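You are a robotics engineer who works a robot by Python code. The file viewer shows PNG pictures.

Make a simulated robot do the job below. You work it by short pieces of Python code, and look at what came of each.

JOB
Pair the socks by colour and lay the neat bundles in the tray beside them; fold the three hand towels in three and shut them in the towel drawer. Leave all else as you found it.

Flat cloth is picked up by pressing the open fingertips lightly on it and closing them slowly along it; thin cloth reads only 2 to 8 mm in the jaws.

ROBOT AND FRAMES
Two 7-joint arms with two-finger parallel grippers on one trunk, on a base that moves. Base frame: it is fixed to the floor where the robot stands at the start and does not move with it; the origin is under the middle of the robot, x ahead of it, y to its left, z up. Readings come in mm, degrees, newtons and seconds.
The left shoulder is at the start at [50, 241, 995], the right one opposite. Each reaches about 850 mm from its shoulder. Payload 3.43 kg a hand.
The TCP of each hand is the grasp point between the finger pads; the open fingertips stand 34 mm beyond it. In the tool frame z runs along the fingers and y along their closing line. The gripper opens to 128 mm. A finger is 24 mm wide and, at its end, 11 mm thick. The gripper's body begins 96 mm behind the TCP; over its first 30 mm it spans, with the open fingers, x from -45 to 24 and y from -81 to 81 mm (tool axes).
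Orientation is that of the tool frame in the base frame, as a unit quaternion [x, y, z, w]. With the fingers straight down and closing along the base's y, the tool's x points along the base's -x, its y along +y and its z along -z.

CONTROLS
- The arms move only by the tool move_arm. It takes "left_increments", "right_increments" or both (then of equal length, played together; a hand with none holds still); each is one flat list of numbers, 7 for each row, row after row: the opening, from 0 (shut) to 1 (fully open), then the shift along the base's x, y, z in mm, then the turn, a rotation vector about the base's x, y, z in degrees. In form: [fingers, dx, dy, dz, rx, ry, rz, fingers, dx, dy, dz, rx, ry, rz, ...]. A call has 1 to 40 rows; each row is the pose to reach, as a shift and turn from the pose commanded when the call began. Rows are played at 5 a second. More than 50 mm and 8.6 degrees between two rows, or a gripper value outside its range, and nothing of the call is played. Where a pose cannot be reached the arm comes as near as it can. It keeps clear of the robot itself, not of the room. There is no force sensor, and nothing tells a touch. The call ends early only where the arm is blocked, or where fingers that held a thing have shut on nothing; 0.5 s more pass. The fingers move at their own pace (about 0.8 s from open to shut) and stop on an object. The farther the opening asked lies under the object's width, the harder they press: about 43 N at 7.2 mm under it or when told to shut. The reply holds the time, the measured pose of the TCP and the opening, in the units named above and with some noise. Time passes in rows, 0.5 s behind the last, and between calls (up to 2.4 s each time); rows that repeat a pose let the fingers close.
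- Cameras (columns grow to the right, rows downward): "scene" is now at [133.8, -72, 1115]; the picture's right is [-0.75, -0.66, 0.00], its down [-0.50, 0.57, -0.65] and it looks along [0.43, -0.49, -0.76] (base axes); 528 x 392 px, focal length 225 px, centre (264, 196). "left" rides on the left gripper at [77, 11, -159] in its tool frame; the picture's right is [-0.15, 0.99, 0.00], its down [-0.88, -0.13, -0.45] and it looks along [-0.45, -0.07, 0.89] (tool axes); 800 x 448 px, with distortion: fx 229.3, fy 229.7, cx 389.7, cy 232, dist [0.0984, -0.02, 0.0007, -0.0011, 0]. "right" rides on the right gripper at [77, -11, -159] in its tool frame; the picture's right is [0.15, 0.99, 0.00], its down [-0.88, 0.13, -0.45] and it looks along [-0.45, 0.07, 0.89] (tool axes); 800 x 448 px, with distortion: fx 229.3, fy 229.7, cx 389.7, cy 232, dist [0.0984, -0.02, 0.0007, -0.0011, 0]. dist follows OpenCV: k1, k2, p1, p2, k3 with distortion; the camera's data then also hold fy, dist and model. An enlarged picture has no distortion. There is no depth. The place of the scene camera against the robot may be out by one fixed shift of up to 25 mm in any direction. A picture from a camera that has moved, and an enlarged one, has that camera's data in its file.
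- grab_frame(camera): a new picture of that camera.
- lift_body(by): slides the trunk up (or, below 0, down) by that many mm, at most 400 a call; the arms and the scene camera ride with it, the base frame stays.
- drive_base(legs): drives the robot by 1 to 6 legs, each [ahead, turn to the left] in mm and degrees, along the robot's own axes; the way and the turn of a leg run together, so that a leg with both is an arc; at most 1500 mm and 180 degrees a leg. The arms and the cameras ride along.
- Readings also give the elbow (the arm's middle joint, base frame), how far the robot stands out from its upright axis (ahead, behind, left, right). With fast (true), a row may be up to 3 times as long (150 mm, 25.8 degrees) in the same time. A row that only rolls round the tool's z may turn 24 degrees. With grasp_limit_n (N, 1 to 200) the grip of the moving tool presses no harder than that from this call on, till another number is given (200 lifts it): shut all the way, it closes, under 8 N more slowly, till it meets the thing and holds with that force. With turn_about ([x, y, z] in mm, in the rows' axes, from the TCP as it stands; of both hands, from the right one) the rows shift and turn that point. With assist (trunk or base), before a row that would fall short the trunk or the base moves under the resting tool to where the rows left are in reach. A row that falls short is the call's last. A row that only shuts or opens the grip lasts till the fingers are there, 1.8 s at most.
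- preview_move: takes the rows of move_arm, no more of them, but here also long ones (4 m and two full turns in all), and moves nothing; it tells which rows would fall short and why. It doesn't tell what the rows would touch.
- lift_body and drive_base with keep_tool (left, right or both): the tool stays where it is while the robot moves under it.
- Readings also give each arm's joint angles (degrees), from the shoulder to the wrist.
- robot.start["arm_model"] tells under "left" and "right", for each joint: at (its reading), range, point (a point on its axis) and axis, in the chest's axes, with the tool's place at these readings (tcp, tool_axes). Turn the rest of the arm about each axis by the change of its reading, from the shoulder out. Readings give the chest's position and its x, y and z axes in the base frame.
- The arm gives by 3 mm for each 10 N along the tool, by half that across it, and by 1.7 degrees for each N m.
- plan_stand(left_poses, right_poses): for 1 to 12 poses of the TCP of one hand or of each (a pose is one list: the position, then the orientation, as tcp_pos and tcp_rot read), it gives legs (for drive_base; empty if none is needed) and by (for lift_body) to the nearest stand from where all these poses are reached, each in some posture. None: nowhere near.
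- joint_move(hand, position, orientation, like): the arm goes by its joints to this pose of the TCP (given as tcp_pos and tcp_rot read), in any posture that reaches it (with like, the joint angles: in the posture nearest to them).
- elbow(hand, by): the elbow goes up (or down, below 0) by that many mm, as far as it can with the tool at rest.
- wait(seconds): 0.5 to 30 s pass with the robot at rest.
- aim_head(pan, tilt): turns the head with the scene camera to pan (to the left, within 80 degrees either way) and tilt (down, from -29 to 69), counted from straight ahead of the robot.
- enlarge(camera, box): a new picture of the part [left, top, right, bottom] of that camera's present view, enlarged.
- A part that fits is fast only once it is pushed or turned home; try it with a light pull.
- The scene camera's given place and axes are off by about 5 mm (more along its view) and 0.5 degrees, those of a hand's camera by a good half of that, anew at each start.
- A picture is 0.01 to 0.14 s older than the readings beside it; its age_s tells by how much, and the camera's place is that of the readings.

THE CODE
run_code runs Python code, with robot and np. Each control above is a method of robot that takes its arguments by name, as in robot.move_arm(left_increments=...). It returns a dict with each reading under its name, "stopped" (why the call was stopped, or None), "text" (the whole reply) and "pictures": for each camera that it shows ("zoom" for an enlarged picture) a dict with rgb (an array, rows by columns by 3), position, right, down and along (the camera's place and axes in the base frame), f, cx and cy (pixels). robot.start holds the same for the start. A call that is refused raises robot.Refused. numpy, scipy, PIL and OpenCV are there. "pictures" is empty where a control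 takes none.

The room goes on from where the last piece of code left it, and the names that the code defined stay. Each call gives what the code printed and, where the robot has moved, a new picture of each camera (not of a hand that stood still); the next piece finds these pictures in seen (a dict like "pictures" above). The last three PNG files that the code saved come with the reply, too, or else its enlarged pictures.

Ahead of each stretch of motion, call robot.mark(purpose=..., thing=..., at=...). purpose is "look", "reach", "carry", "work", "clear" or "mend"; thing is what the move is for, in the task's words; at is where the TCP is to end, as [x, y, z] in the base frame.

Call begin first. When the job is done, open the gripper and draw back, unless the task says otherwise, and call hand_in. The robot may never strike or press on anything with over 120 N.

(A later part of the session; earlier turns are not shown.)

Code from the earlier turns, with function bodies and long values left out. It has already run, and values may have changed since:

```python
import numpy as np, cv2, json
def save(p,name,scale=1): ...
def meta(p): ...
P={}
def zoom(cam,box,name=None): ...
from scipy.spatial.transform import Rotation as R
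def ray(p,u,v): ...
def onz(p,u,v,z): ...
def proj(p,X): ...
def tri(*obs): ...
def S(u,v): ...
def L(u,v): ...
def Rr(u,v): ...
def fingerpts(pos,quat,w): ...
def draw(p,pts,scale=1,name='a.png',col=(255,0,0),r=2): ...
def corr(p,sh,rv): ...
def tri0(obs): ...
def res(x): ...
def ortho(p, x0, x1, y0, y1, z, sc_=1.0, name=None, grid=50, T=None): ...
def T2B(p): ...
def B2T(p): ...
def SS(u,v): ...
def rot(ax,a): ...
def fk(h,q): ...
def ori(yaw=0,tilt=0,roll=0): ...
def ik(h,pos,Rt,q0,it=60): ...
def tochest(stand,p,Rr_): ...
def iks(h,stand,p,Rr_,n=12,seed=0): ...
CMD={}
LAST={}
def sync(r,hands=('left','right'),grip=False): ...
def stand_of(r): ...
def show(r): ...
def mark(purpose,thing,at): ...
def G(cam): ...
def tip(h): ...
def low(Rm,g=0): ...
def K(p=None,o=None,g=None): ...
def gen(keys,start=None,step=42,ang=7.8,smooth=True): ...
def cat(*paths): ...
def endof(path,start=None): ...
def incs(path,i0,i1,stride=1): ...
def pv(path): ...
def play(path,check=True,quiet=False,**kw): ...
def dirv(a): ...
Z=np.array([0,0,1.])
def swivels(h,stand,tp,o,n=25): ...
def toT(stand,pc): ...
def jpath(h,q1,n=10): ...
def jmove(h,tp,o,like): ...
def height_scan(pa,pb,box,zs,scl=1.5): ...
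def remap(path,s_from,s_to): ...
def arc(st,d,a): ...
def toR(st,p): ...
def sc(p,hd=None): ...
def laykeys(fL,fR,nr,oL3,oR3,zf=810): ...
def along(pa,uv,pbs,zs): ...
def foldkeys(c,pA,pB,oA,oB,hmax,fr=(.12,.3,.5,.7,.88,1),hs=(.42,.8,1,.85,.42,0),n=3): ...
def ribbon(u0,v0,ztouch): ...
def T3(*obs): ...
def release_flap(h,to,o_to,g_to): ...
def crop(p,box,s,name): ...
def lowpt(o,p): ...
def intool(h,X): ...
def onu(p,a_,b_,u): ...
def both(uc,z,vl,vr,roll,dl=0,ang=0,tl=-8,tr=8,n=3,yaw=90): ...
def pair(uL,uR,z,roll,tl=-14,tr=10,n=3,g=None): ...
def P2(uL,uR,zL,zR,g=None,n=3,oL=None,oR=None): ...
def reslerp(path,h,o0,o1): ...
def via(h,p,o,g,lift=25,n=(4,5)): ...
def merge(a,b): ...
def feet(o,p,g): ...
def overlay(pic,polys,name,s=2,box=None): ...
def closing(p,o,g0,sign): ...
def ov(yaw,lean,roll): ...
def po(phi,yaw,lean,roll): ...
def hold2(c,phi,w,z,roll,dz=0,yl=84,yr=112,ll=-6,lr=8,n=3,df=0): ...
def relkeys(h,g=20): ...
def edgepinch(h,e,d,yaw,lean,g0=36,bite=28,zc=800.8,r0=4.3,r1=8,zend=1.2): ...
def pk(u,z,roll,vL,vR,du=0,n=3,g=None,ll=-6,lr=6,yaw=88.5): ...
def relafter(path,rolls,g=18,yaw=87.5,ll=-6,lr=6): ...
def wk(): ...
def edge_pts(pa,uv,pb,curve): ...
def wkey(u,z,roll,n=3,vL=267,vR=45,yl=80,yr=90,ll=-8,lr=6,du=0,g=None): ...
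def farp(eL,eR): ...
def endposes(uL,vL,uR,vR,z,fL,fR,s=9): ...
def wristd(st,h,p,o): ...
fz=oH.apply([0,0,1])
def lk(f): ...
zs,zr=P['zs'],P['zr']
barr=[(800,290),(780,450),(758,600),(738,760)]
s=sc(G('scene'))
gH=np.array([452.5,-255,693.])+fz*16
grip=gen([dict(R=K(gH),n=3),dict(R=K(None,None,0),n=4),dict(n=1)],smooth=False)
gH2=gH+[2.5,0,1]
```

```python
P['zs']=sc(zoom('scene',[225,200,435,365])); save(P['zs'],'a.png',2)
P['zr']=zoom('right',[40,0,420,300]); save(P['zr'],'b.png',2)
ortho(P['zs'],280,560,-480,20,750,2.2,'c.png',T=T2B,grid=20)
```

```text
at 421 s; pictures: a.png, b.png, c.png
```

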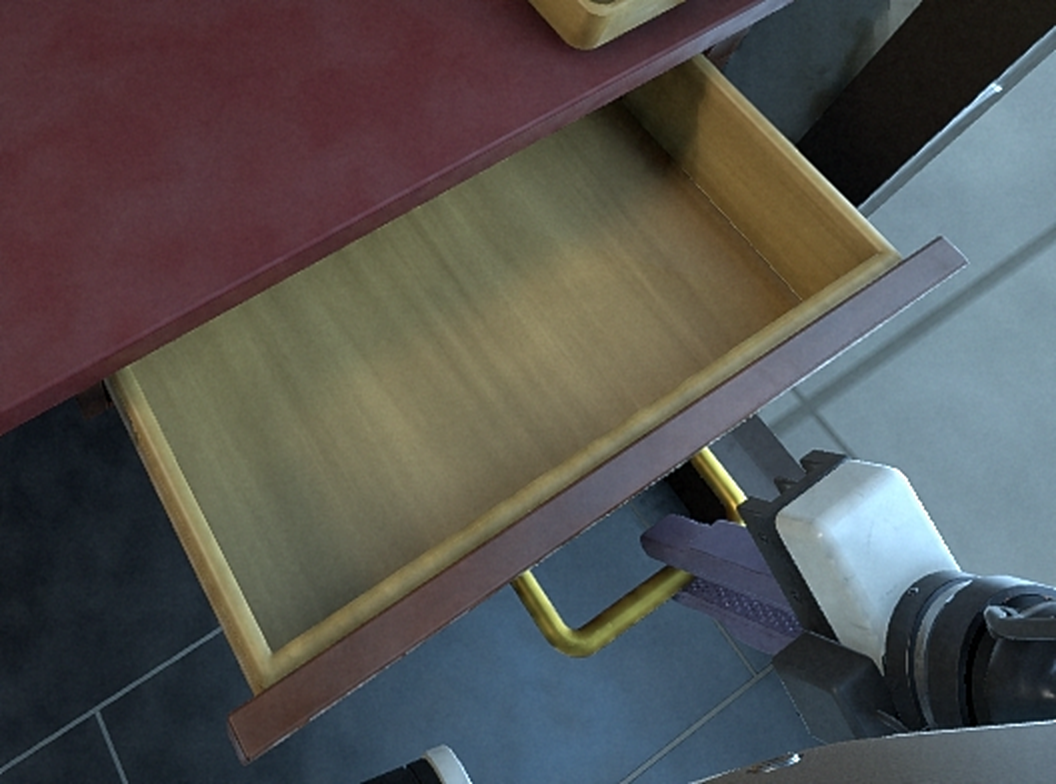

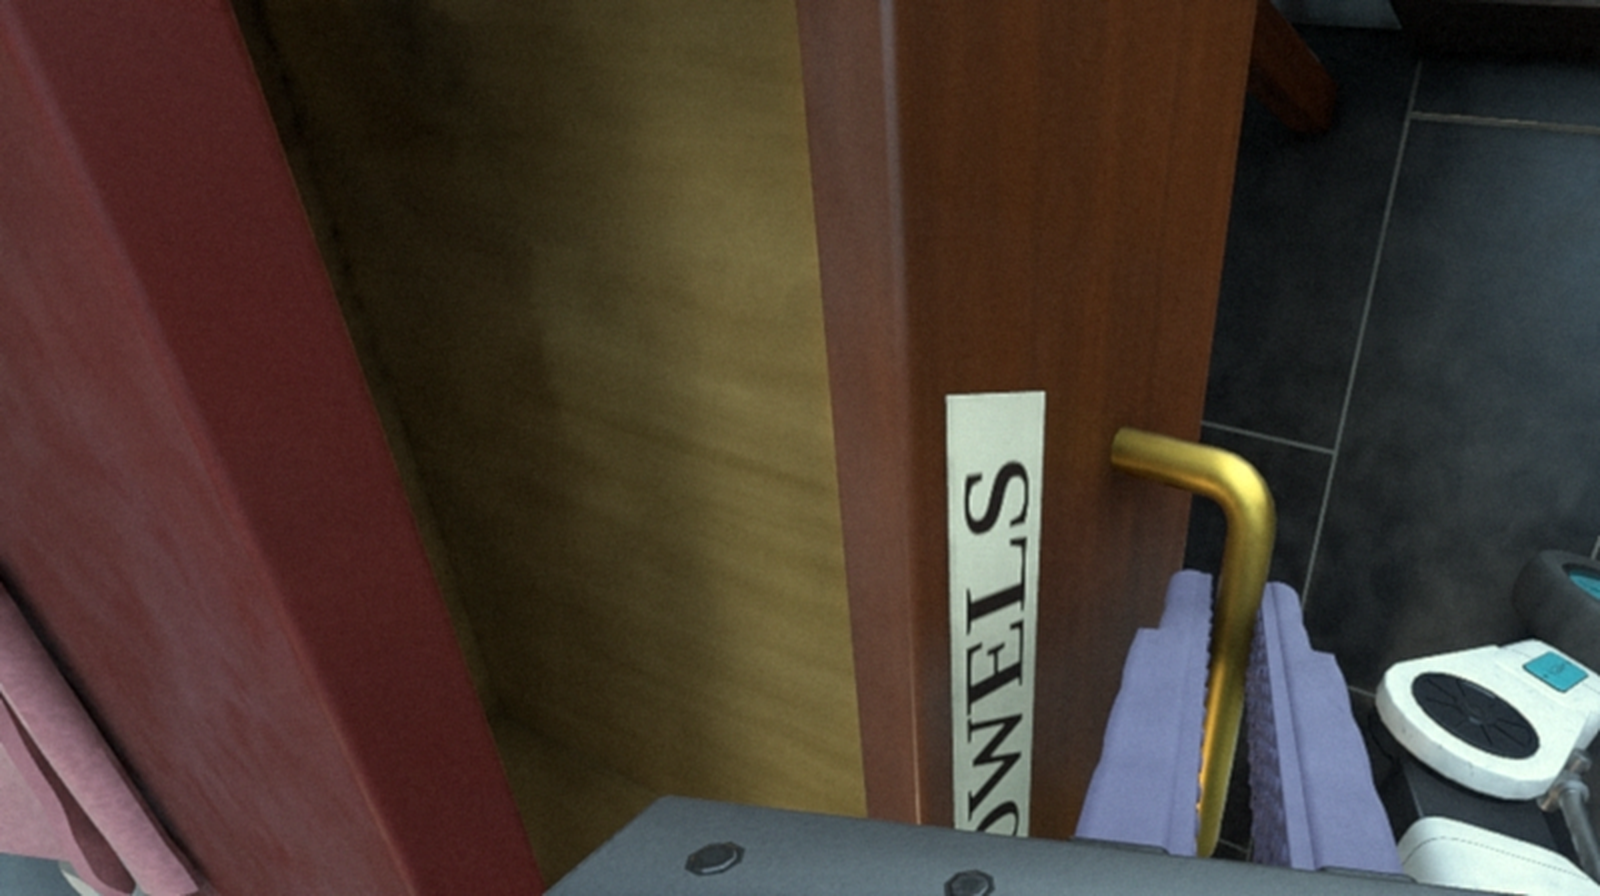

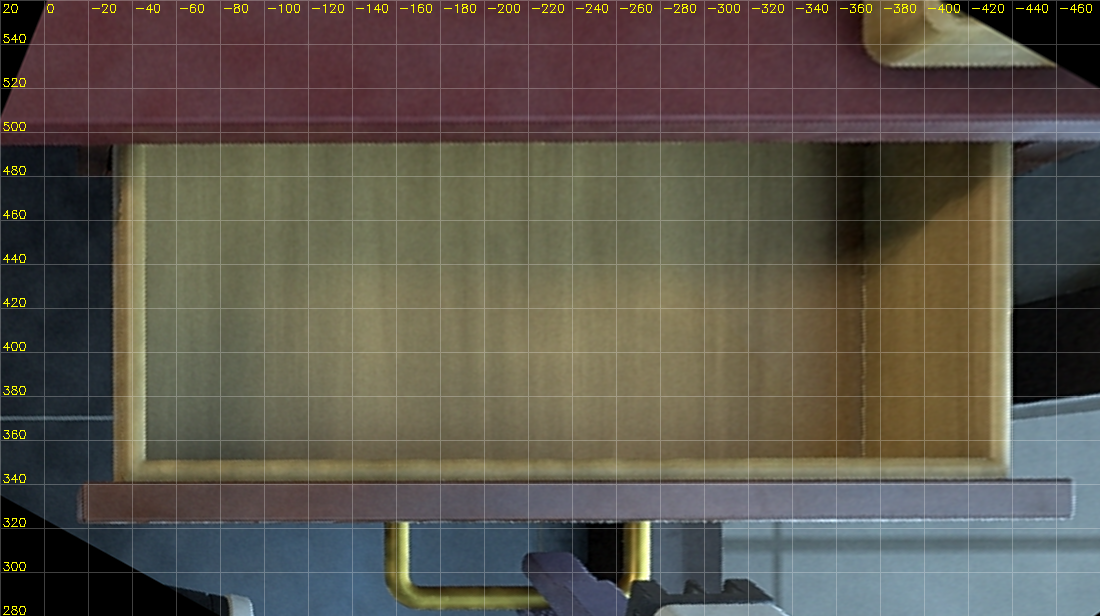

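```python
zs,zr=P['zs'],P['zr']; print(B2T(zs['position']))
def onv(p,a,b,v):
    o,d=ray(p,a,b); o=B2T(o); d=B2T(d); return o+d*(v-o[1])/d[1]
for zt in (750,755,760): 
    a=B2T(onz(zs,272/2,655/2,zt)); b=B2T(onz(zs,880/2,253/2,zt)); print(zt,a,b,(a[1]+b[1])/2, onv(zs,798/2,298/2,b[1]))
for px in [(340,240),(490,700),(275,55)]: print(B2T(onz(zr,px[0]/2,px[1]/2,666)))
print('front top',[B2T(onz(zs,x/2,y/2,763)).round(1) for x,y in [(228,715),(243,752),(942,238),(967,262)]])
```

```text
[ 313.6   -2.2 1302.5]
750 [350.6 -45.9 750. ] [ 351.4 -429.9  750. ] -237.87995024217258 [ 361.3 -429.9  662.9]
755 [350.3 -45.5 755. ] [ 351. -426.  755.] -235.7472233224389 [ 360.9 -426.   668.7]
760 [349.9 -45.1 760. ] [ 350.7 -422.2  760. ] -233.61449640270527 [ 360.4 -422.2  674.5]
[ 754.3 -298.8  666. ]
[764.6 -53.2 666. ]
[ 755.3 -365.3  666. ]
front top [array([340.3, -17.9, 763. ]), array([326.4, -17.2, 763. ]), array([ 340.4, -455.6,  763. ]), array([ 324.9, -455.7,  763. ])]
at 421 s; pictures: none, as the robot has not moved
```

```python
pE=gH2-[192,0,0]
pull=gen([dict(R=K(pE),n=3)])
pR_=pE+[6,0,0]
oRw=ov(0,12,-13); pRw=np.array([806,26,850.])
away=gen([dict(R=K(pR_,None,30),n=3),dict(R=K(pR_-fz*34+[0,3,0],ov(90,8,-20)),n=3),dict(R=K([272,-238,785],ov(90,30,-4)),n=5),dict(R=K([440,-180,865],ov(62,25,0),40),n=5),dict(R=K([650,-60,885],ov(28,16,-7),46),n=5),dict(R=K(pRw,oRw,46),L=K([806,259,850],ov(180,-12,-2),46),n=5)],start=endof(pull))
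def endpinch(h,e,fwd,g0=46,bite=36,s0=12,s1=16,zc=804.2,rot=0):
    "e: middle of the strip's end; rot: the strip's turn about z"
    c='L' if h=='left' else 'R'; sg=-1 if h=='left' else 1; yaw=180 if h=='left' else 0
    Rz=R.from_euler('z',rot,degrees=True); D=Rz.apply([0,sg,0]); o=lambda a: Rz*ov(yaw,sg*a,-fwd)
    p=np.array([e[0],e[1],zc+max(0,12*np.sin(np.radians(abs(fwd)))-1)])+D*(bite-g0/2)
    dn=[{c:K(p+Z*14,o(s0),g0),'n':3},{c:K(p),'n':3},{'n':1}]
    sh=[{c:K(p+D*(g0-30)/2+Z*.3,o(s1-1),30),'n':4},{c:K(p+D*(g0-16)/2+Z*1.5,o(s1),16),'n':4},{c:K(p+D*(g0-10)/2+Z*3,None,0),'n':2},{'n':1}]
    return dn,sh
dl,sl_=endpinch('left',(806,273),2); dr,sr_=endpinch('right',(806,11),14)
down=gen(merge(dl,dr),start=endof(away)); shut=gen(merge(sl_,sr_),start=endof(down),smooth=False)
print(pv(cat(pull,away))); print(pv(cat(pull,away,down,shut)))
```

```text
preview 32 rows, stride 1 : every row is in reach
True
preview 50 rows, stride 2 : every row is in reach
True
at 421 s; pictures: scene
```

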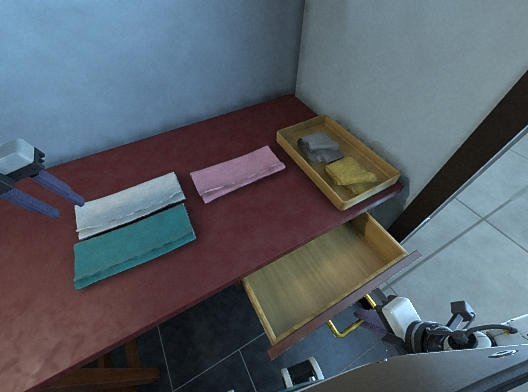

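```python
mark('work','towel drawer',pE-fz*34); r=play(pull,check=False); print(intool('right',B2T(r['right_tcp_pos'])))
mark('reach','white towel',pRw+[-8,-7,32]); r=play(away,check=False); sync(r)
P['s16']=sc(G('scene')); P['l16']=G('left'); P['r16']=G('right')
ortho(P['l16'],700,900,120,320,810,4,'a.png',T=T2B,grid=20); ortho(P['r16'],700,900,-70,130,810,4,'b.png',T=T2B,grid=20)
ortho(sc(zoom('scene',[225,200,435,385])),260,560,-480,20,755,2.2,'c.png',T=T2B,grid=20)
```

```text
t 421.6 stopped None stand [ 165.7   61.3  -10.9 1198.2]
  left [805.2 264.  898.1] d [ 0.4 -0.4 -0.2] ang 0.0 grip 48.2 elbow [ 538.  429. 1221.] q [  97.   41. -118.   64.  -67.   65.   28.]
  right [ 264.  -255.7  711.1] d [ 7.7 -0.7  0.4] ang 1.5 grip 11.8 elbow [ 147. -485. 1121.] q [  29.   78. -118.  133.  -27.  -55.   10.]
[  0.7  -7.3 -31.5]
t 428.4 stopped None stand [ 165.7   61.4  -10.9 1198.2]
  left [804.9 265.6 883.5] d [ 0.1 -0.5  0.3] ang 0.4 grip 45.2 elbow [ 538.  433. 1209.] q [  95.   42. -117.   63.  -65.   64.   25.]
  right [798.4  18.9 882.7] d [ 0.  -0.2  0.3] ang 0.2 grip 45.8 elbow [ 470. -146. 1120.] q [ 73. -15. -58.  27.  56. -73.  26.]
at 428 s; pictures: scene, right, left, a.png, b.png, c.png
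```

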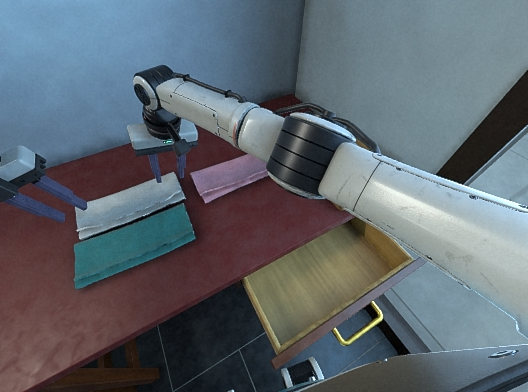

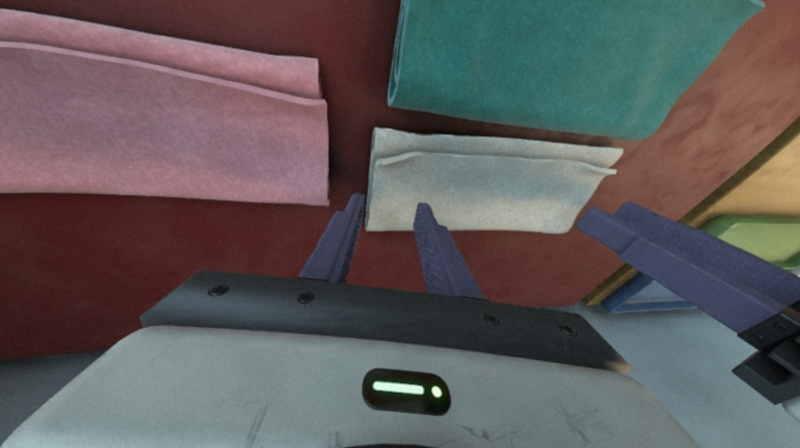

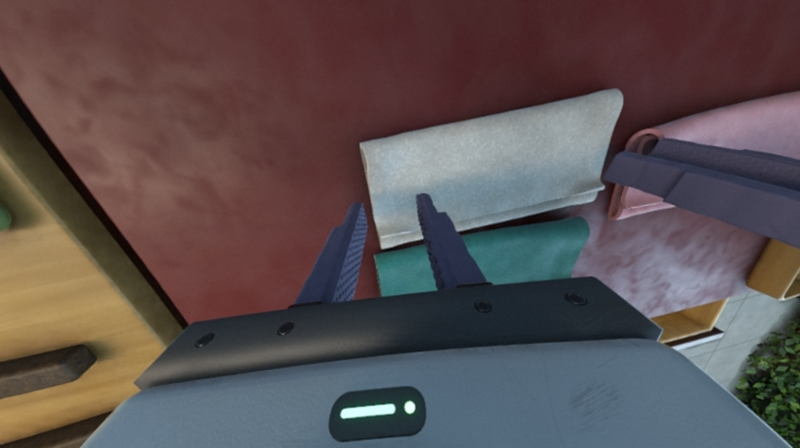

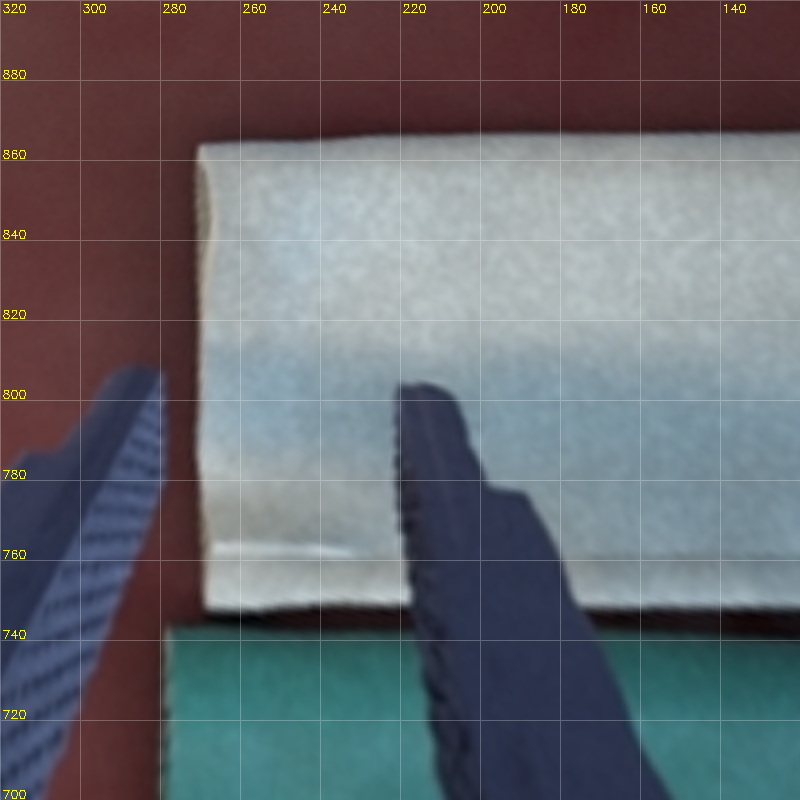

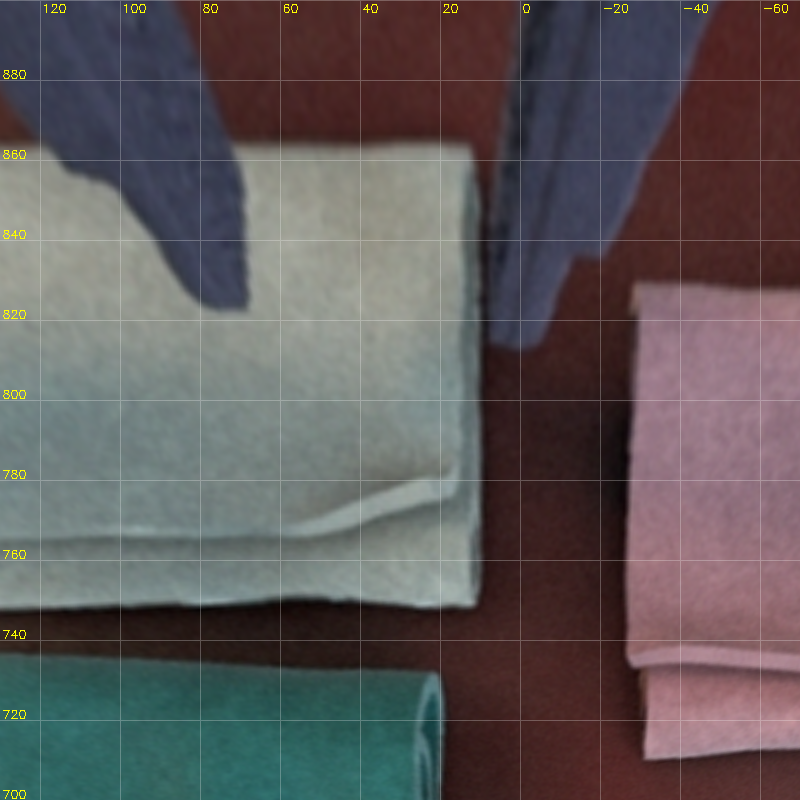

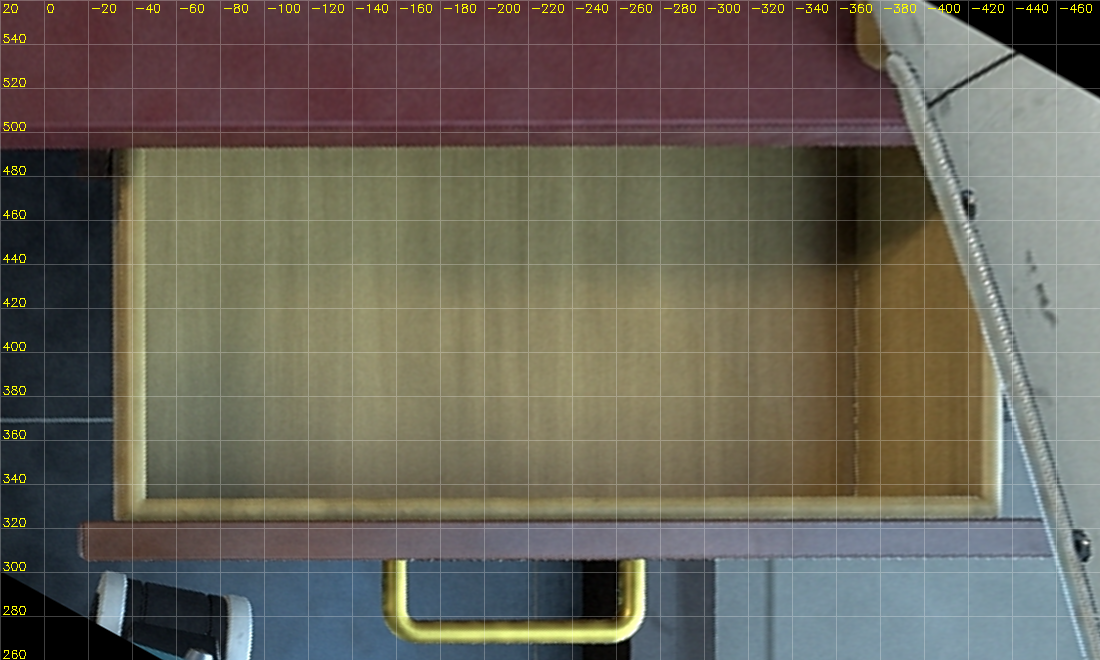

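```python
dl,sl_=endpinch('left',(806,271),2); dr,sr_=endpinch('right',(806,10),14)
down=gen(merge(dl,dr)); shut=gen(merge(sl_,sr_),start=endof(down),smooth=False)
def carry(start,pts,rot=0):
    "move both grips as one body; pts: (u,v,dz over the pinch height or abs z,n,share of the turn)"
    (pl,ol,_),(pr,or_,_)=start['left'],start['right']; c=(pl+pr)/2; ks=[]
    for u,v,z,n,f in pts:
        Rz=R.from_euler('z',rot*f,degrees=True); cc=np.array([u,v,z])
        ks.append(dict(L=K(cc+Rz.apply(pl-c),Rz*ol),R=K(cc+Rz.apply(pr-c),Rz*or_),n=n))
    return gen(ks,start=start)
e=endof(shut); print(e['left'][0],e['right'][0])
car=carry(e,[(803,139,850,3,0),(690,50,895,4,0),(520,-150,885,6,0),(420,-230,850,4,0),(412,-236,780,3,0),(412,-236,700,3,0),(412,-236,676,3,0)])
print(pv(cat(down,shut,car)))
```

```text
[806.  240.  807.2] [806.   41.  809.1]
preview 46 rows, stride 2 : every row is in reach
True
at 428 s; pictures: scene
```

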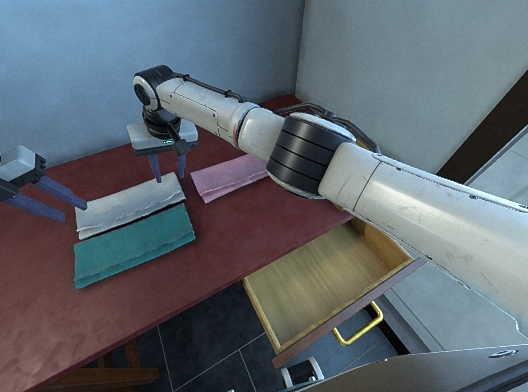

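```python
mark('reach','white towel',[805,249,840])
r=play(cat(down,shut))
save(zoom('left',[290,110,520,280]),'a.png',1.5); save(zoom('right',[270,110,500,280]),'b.png',1.5); save(zoom('scene',[55,150,215,270]),'c.png',2)
```

```text
preview 18 rows, stride 1 : every row is in reach
t 432.2 stopped None stand [ 165.7   61.4  -10.9 1198.2]
  left [804.9 249.5 842. ] d [0.1 0.1 2.1] ang 0.4 grip 7.8 elbow [ 540.  426. 1179.] q [  88.   41. -114.   59.  -62.   59.   20.]
  right [798.1  31.5 841.6] d [ 0.3 -0.4  0.8] ang 0.2 grip 8.4 elbow [ 463. -136. 1103.] q [ 69. -16. -56.  22.  56. -66.  23.]
at 432 s; pictures: scene, right, left, a.png, b.png, c.png
```

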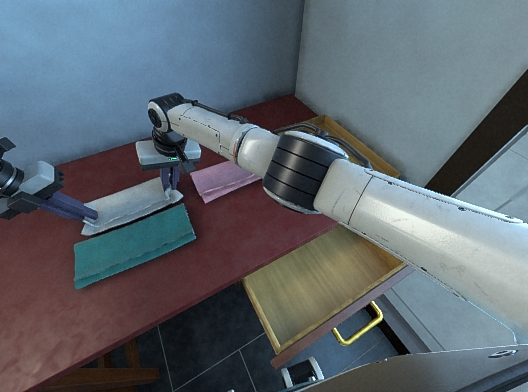

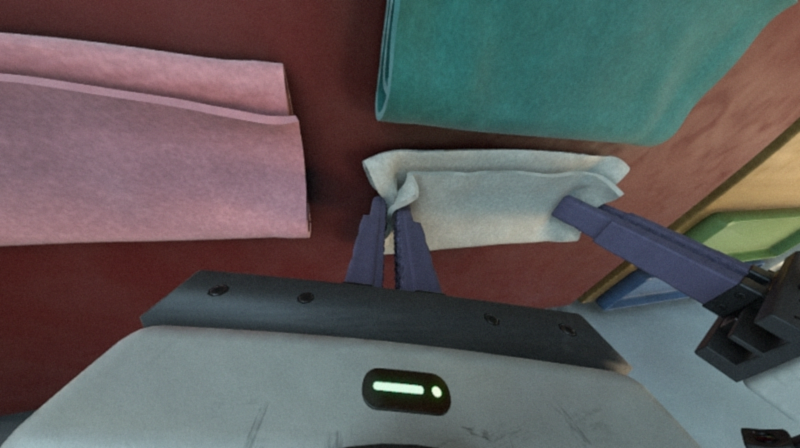

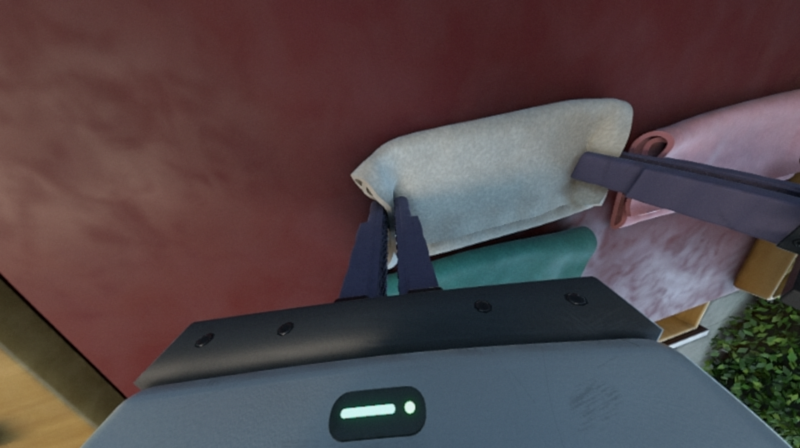

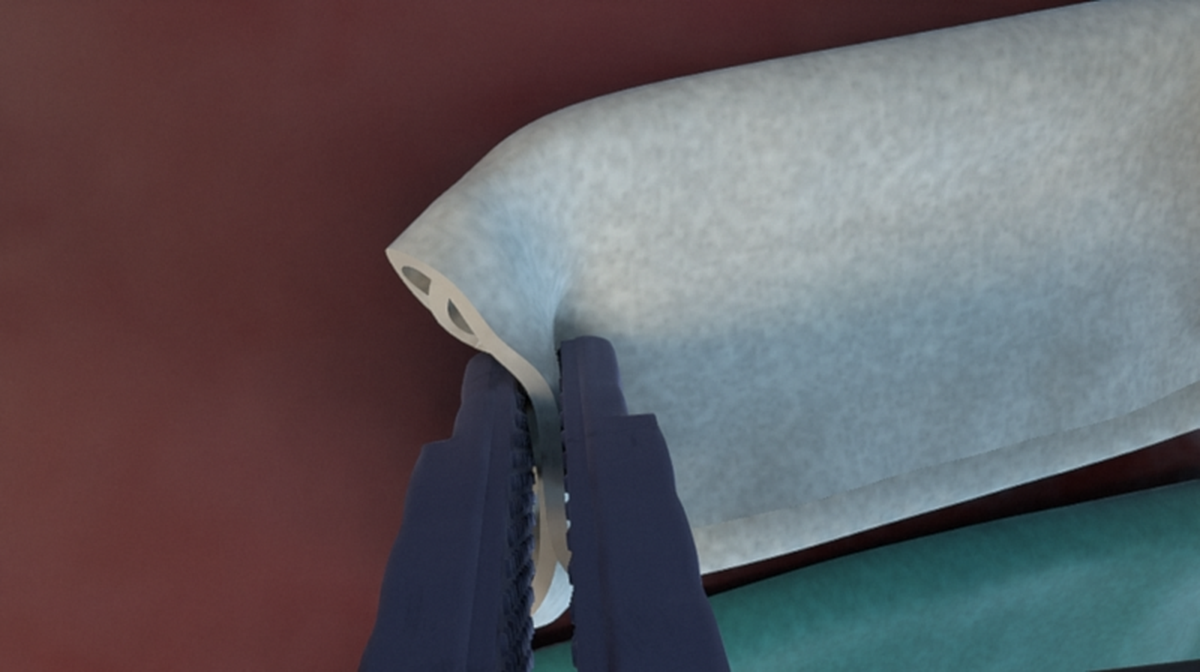

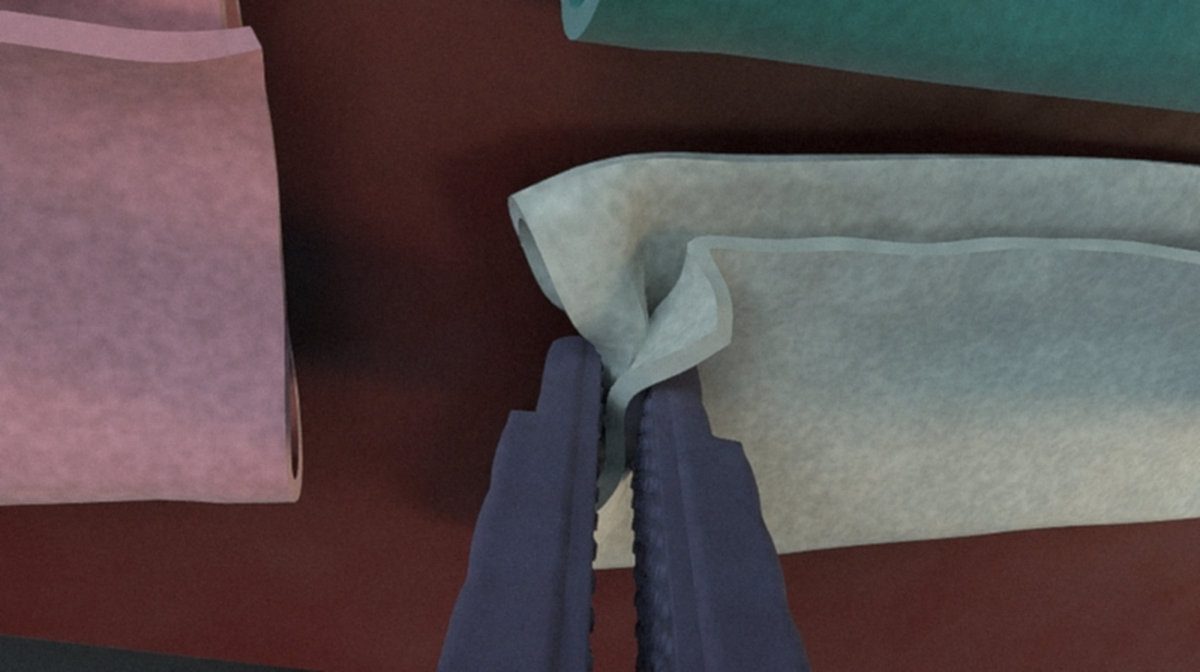

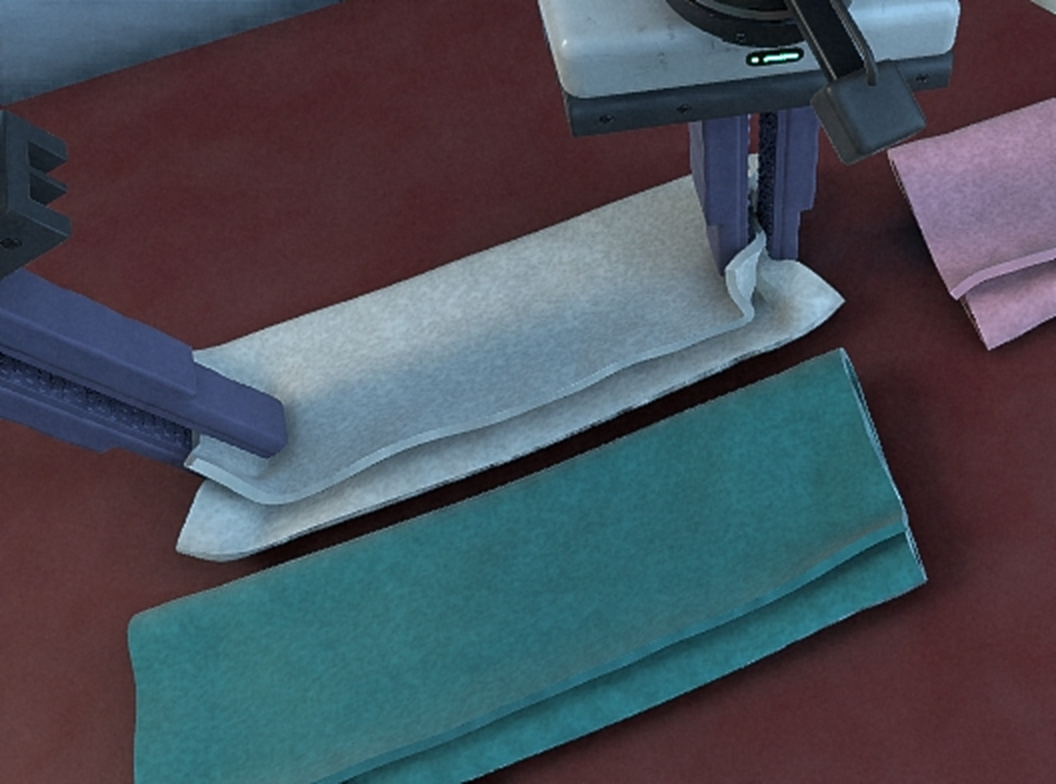

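```python
st_={h:(tip(h),CMD[h][1],CMD[h][2]) for h in CMD}
full=carry(st_,[(803,139,850,3,0),(690,50,895,4,0),(520,-150,885,6,0),(420,-230,850,4,0),(412,-236,800,3,0)])
part={h:full[h][:5] for h in full}; restp={h:full[h][5:] for h in full}
mark('carry','white towel',[411,-127,710])
r=play(part)
save(zoom('left',[290,110,660,280]),'a.png',1.5); save(zoom('right',[290,110,660,280]),'b.png',1.5); save(zoom('scene',[55,130,235,270]),'c.png',2)
```

```text
preview 5 rows, stride 1 : every row is in reach
t 433.8 stopped None stand [ 165.8   61.4  -10.9 1197.2]
  left [771.7 227.5 905.6] d [-0.3  1.2  0. ] ang 0.4 grip 7.6 elbow [ 525.  453. 1223.] q [  99.   46. -117.   76.  -65.   60.   32.]
  right [765.    8.9 906.4] d [ 0.1  0.1 -0.1] ang 0.1 grip 8.4 elbow [ 459. -218. 1084.] q [ 67.  -1. -58.  56.  57. -80.  38.]
at 434 s; pictures: scene, right, left, a.png, b.png, c.png
```

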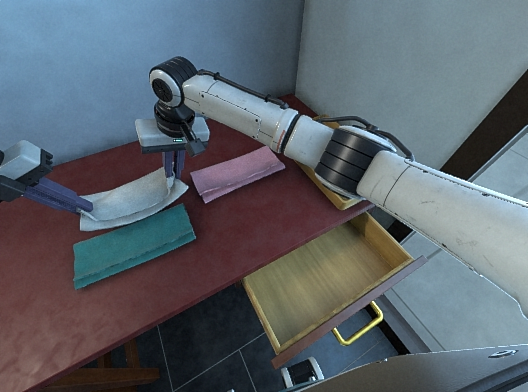

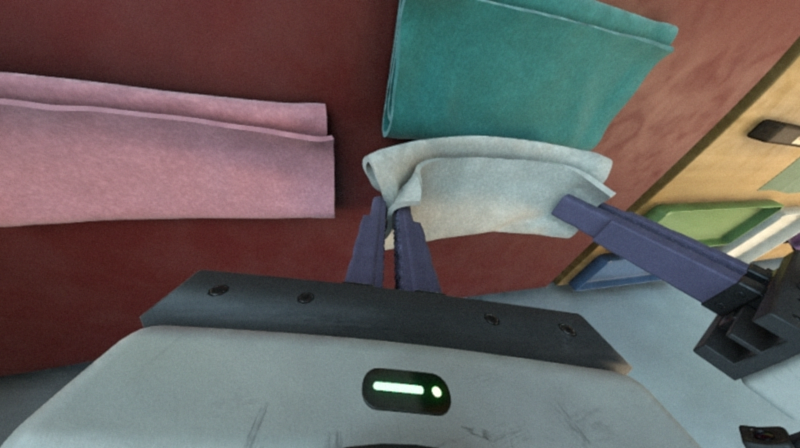

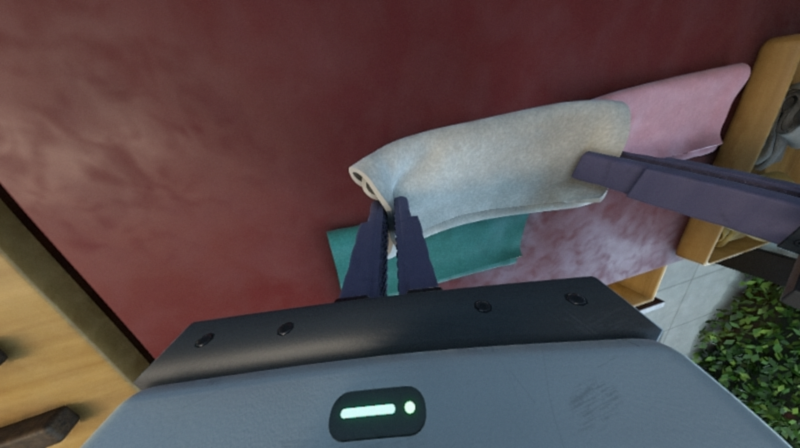

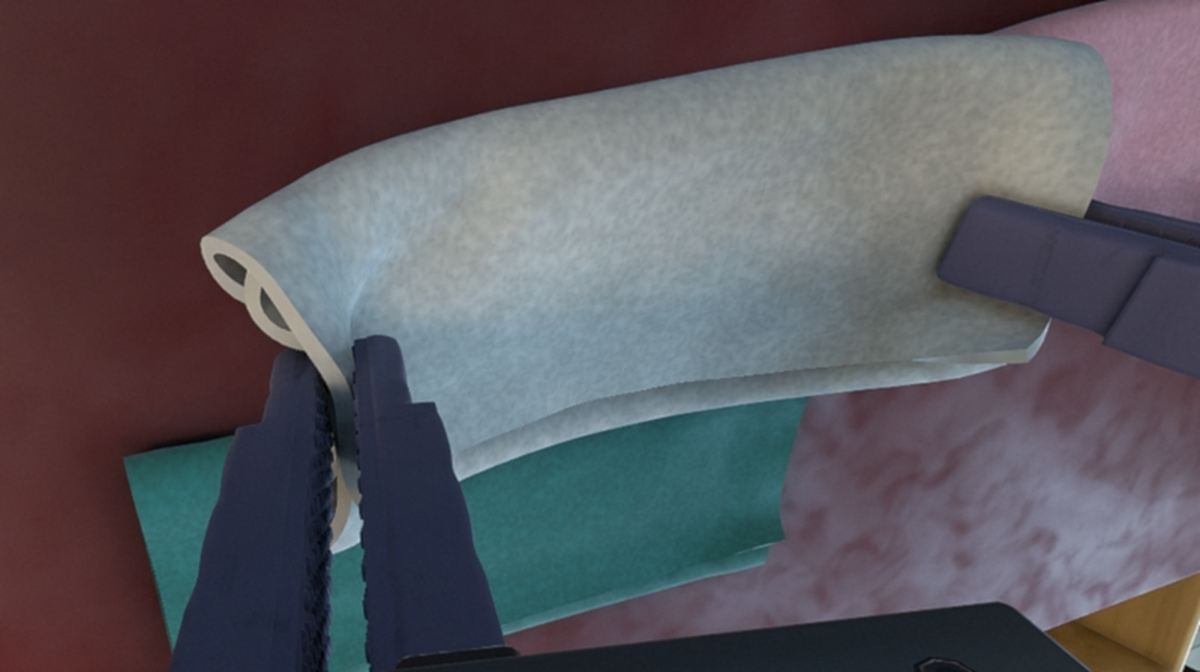

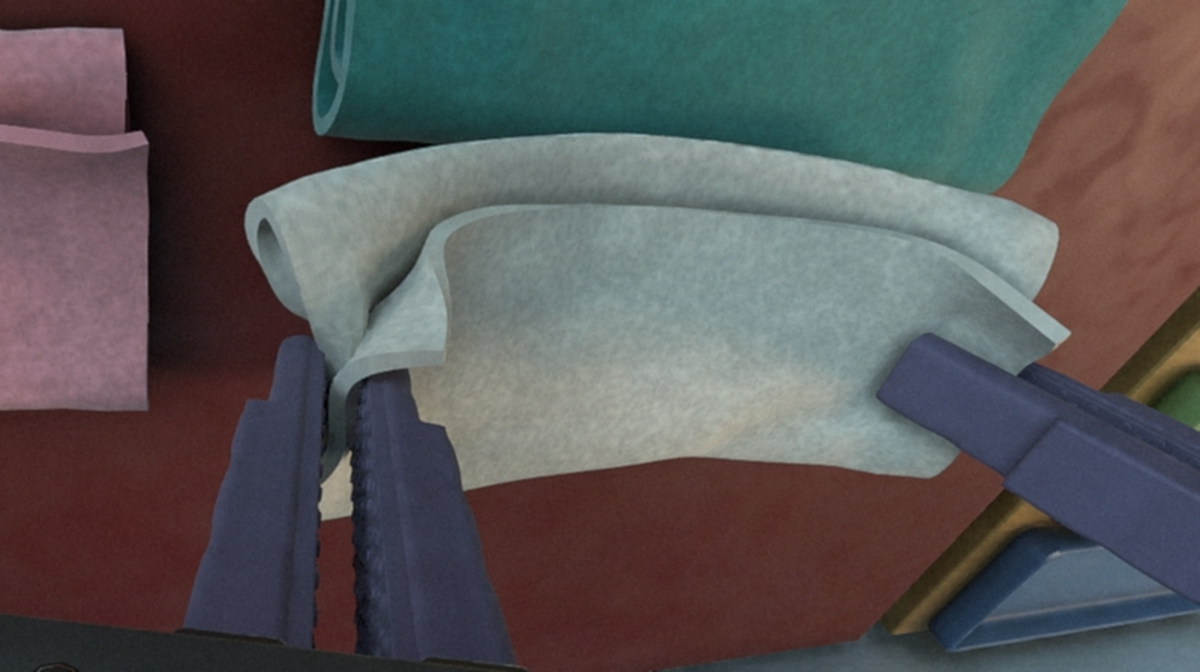

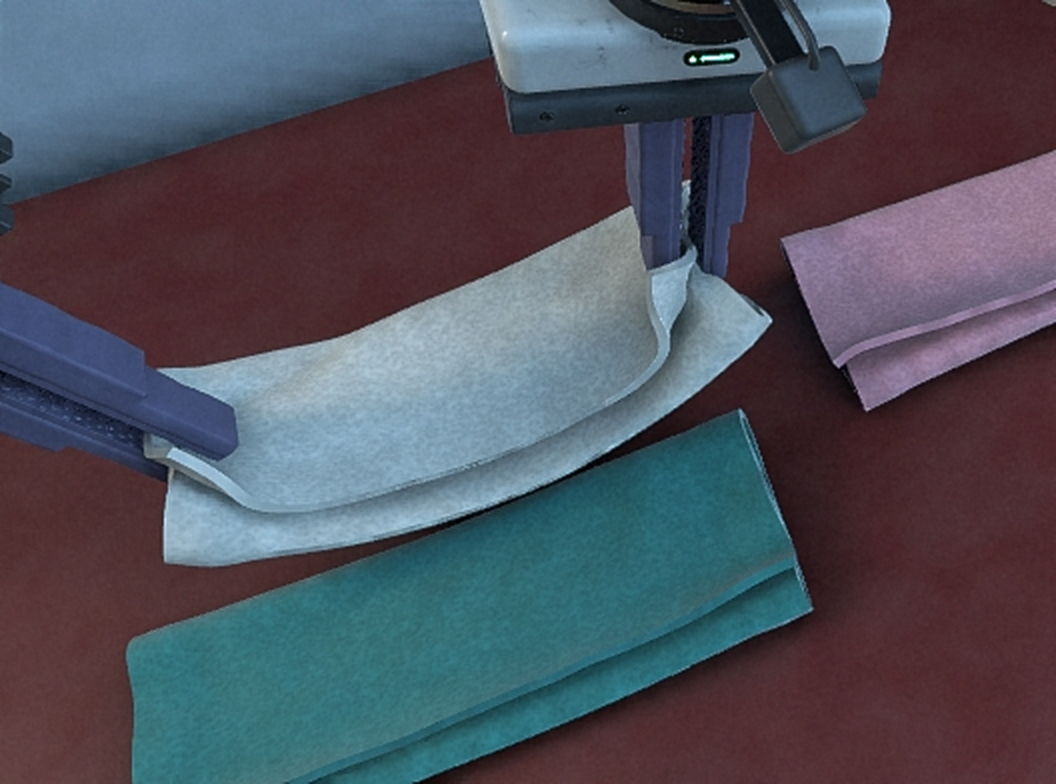

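```python
st_={h:(tip(h),CMD[h][1],CMD[h][2]) for h in CMD}
path=carry(st_,[(690,50,897,3,0),(520,-150,892,6,0),(422,-228,858,4,0),(412,-236,790,3,0),(412,-236,712,4,0)])
r=play(path)
P['zs']=sc(zoom('scene',[225,200,435,385])); save(P['zs'],'c.png',2)
save(zoom('left',[290,90,680,300]),'a.png',1.5); save(zoom('right',[290,90,680,300]),'b.png',1.5)
```

```text
preview 21 rows, stride 1 : every row is in reach
t 438.7 stopped None stand [ 165.7   61.3  -10.9 1197.1]
  left [ 410.8 -126.4  743.6] d [-0.   0.7 -0.1] ang 0.4 grip 7.6 elbow [ 537.  170. 1110.] q [  75.   -9. -122.   96. -123.   52.  132.]
  right [ 404.1 -344.9  744.2] d [ 0.3 -0.3 -0.5] ang 0.2 grip 8.4 elbow [ 131. -491. 1156.] q [  8.  85. -53. 114.  77. -33.  17.]
at 439 s; pictures: scene, right, left, c.png, a.png, b.png
```

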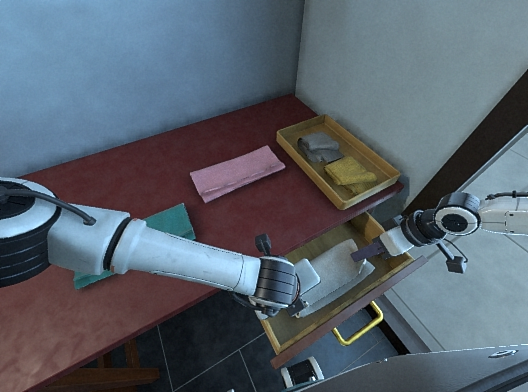

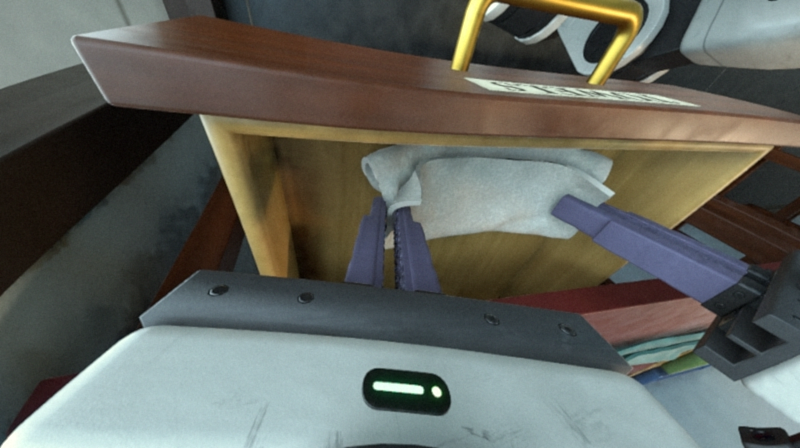

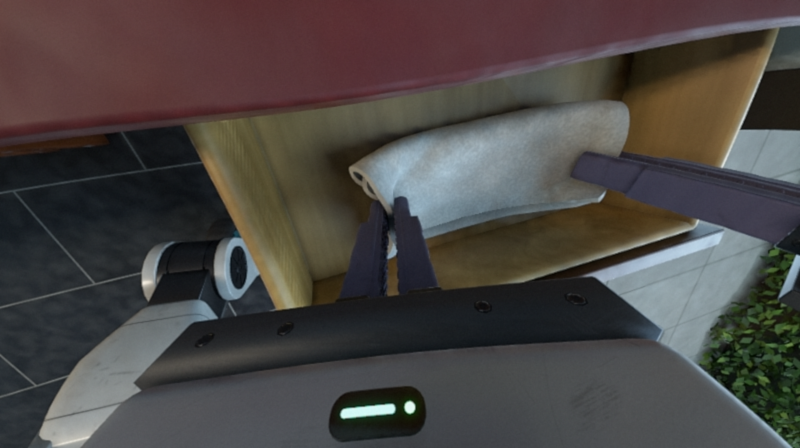

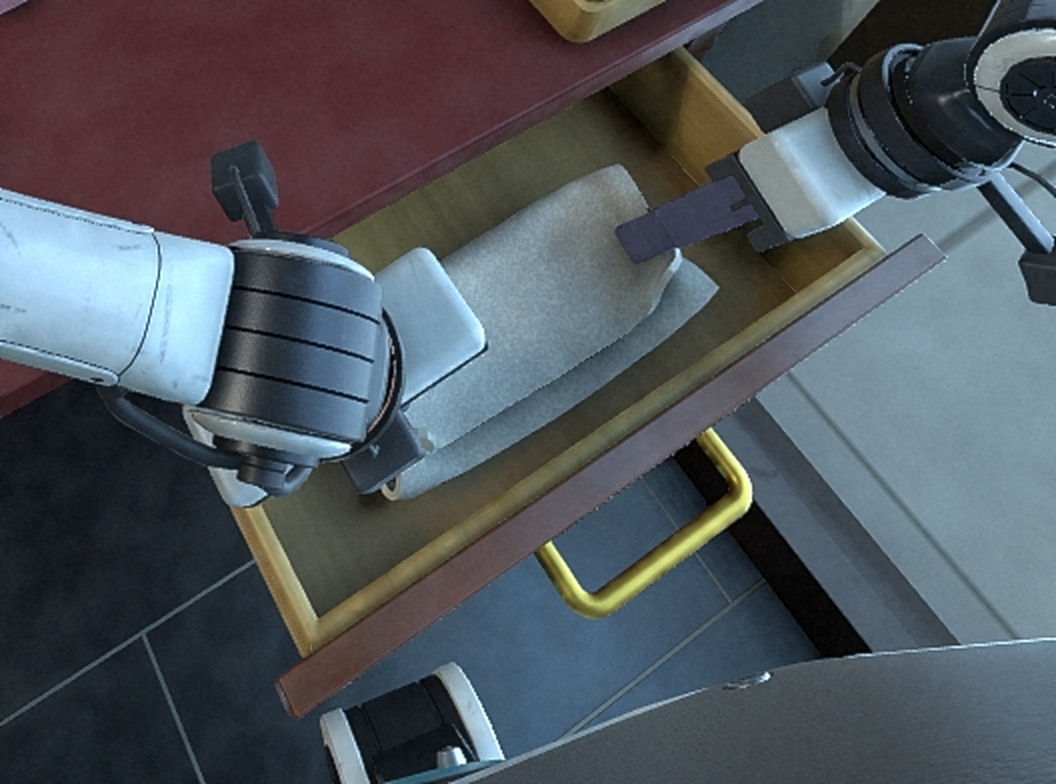

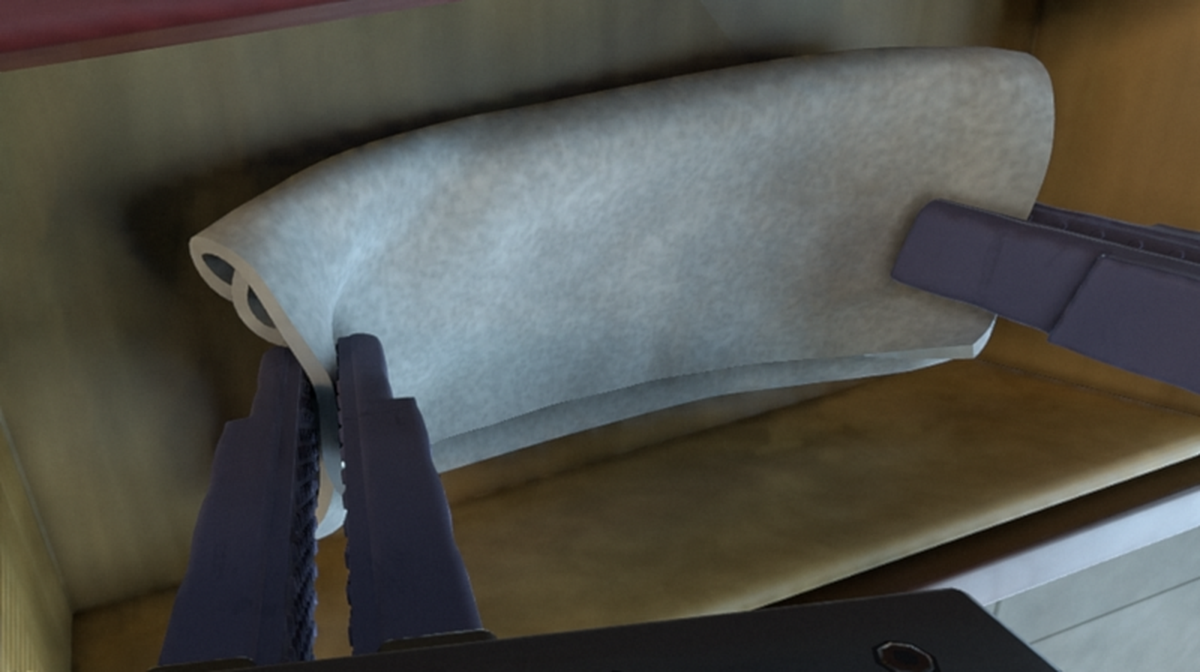

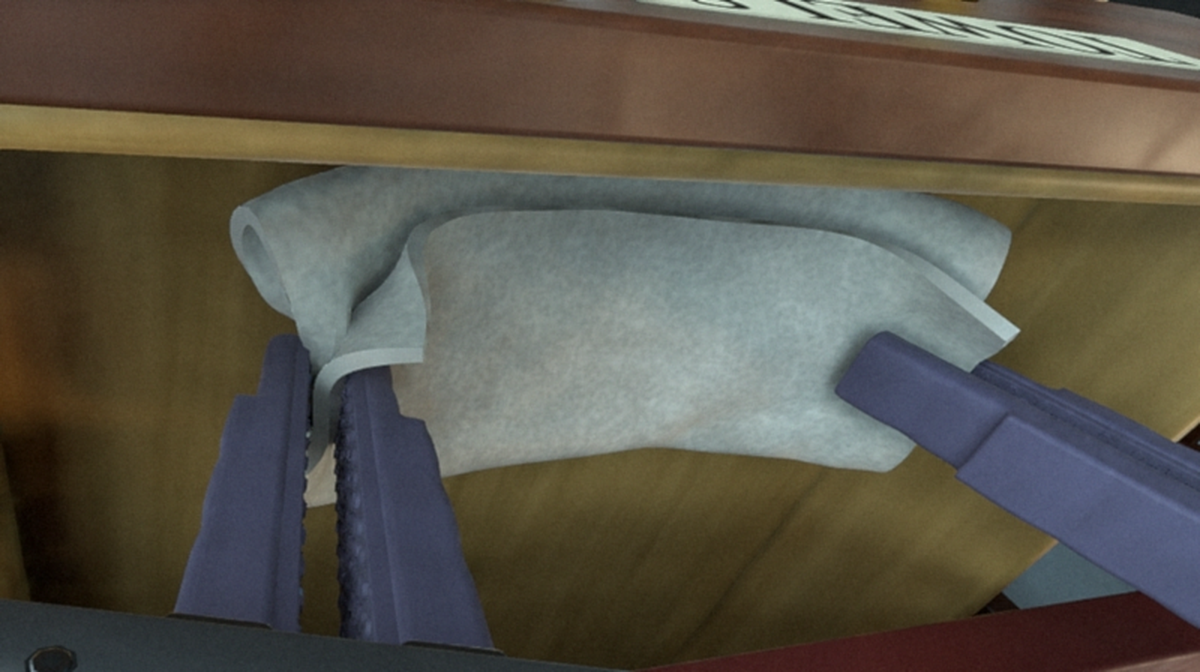

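```python
zl=zoom('left',[290,90,680,300]); zs=P['zs']
print(onu(zl,72/1.5,612/1.5,334),onv(zl,72/1.5,612/1.5,-46))
print(onu(zl,975/1.5,362/1.5,334),onv(zl,975/1.5,362/1.5,-426))
l=G('left')
print('inner top corner',T3((l,696,224),(zs,868/2,252/2)))
print(tip('left'),tip('right'))
```

```text
[334.  -45.5 663.4] [335.4 -46.  665.7]
[ 334.  -439.   669.8] [ 339.6 -426.   678.5]
inner top corner (array([ 335.7, -426.5,  759. ]), [5.3, 5.3])
[ 412.  -136.5  711. ] [ 412.  -335.5  713. ]
at 439 s; pictures: 717_zoom.png
```

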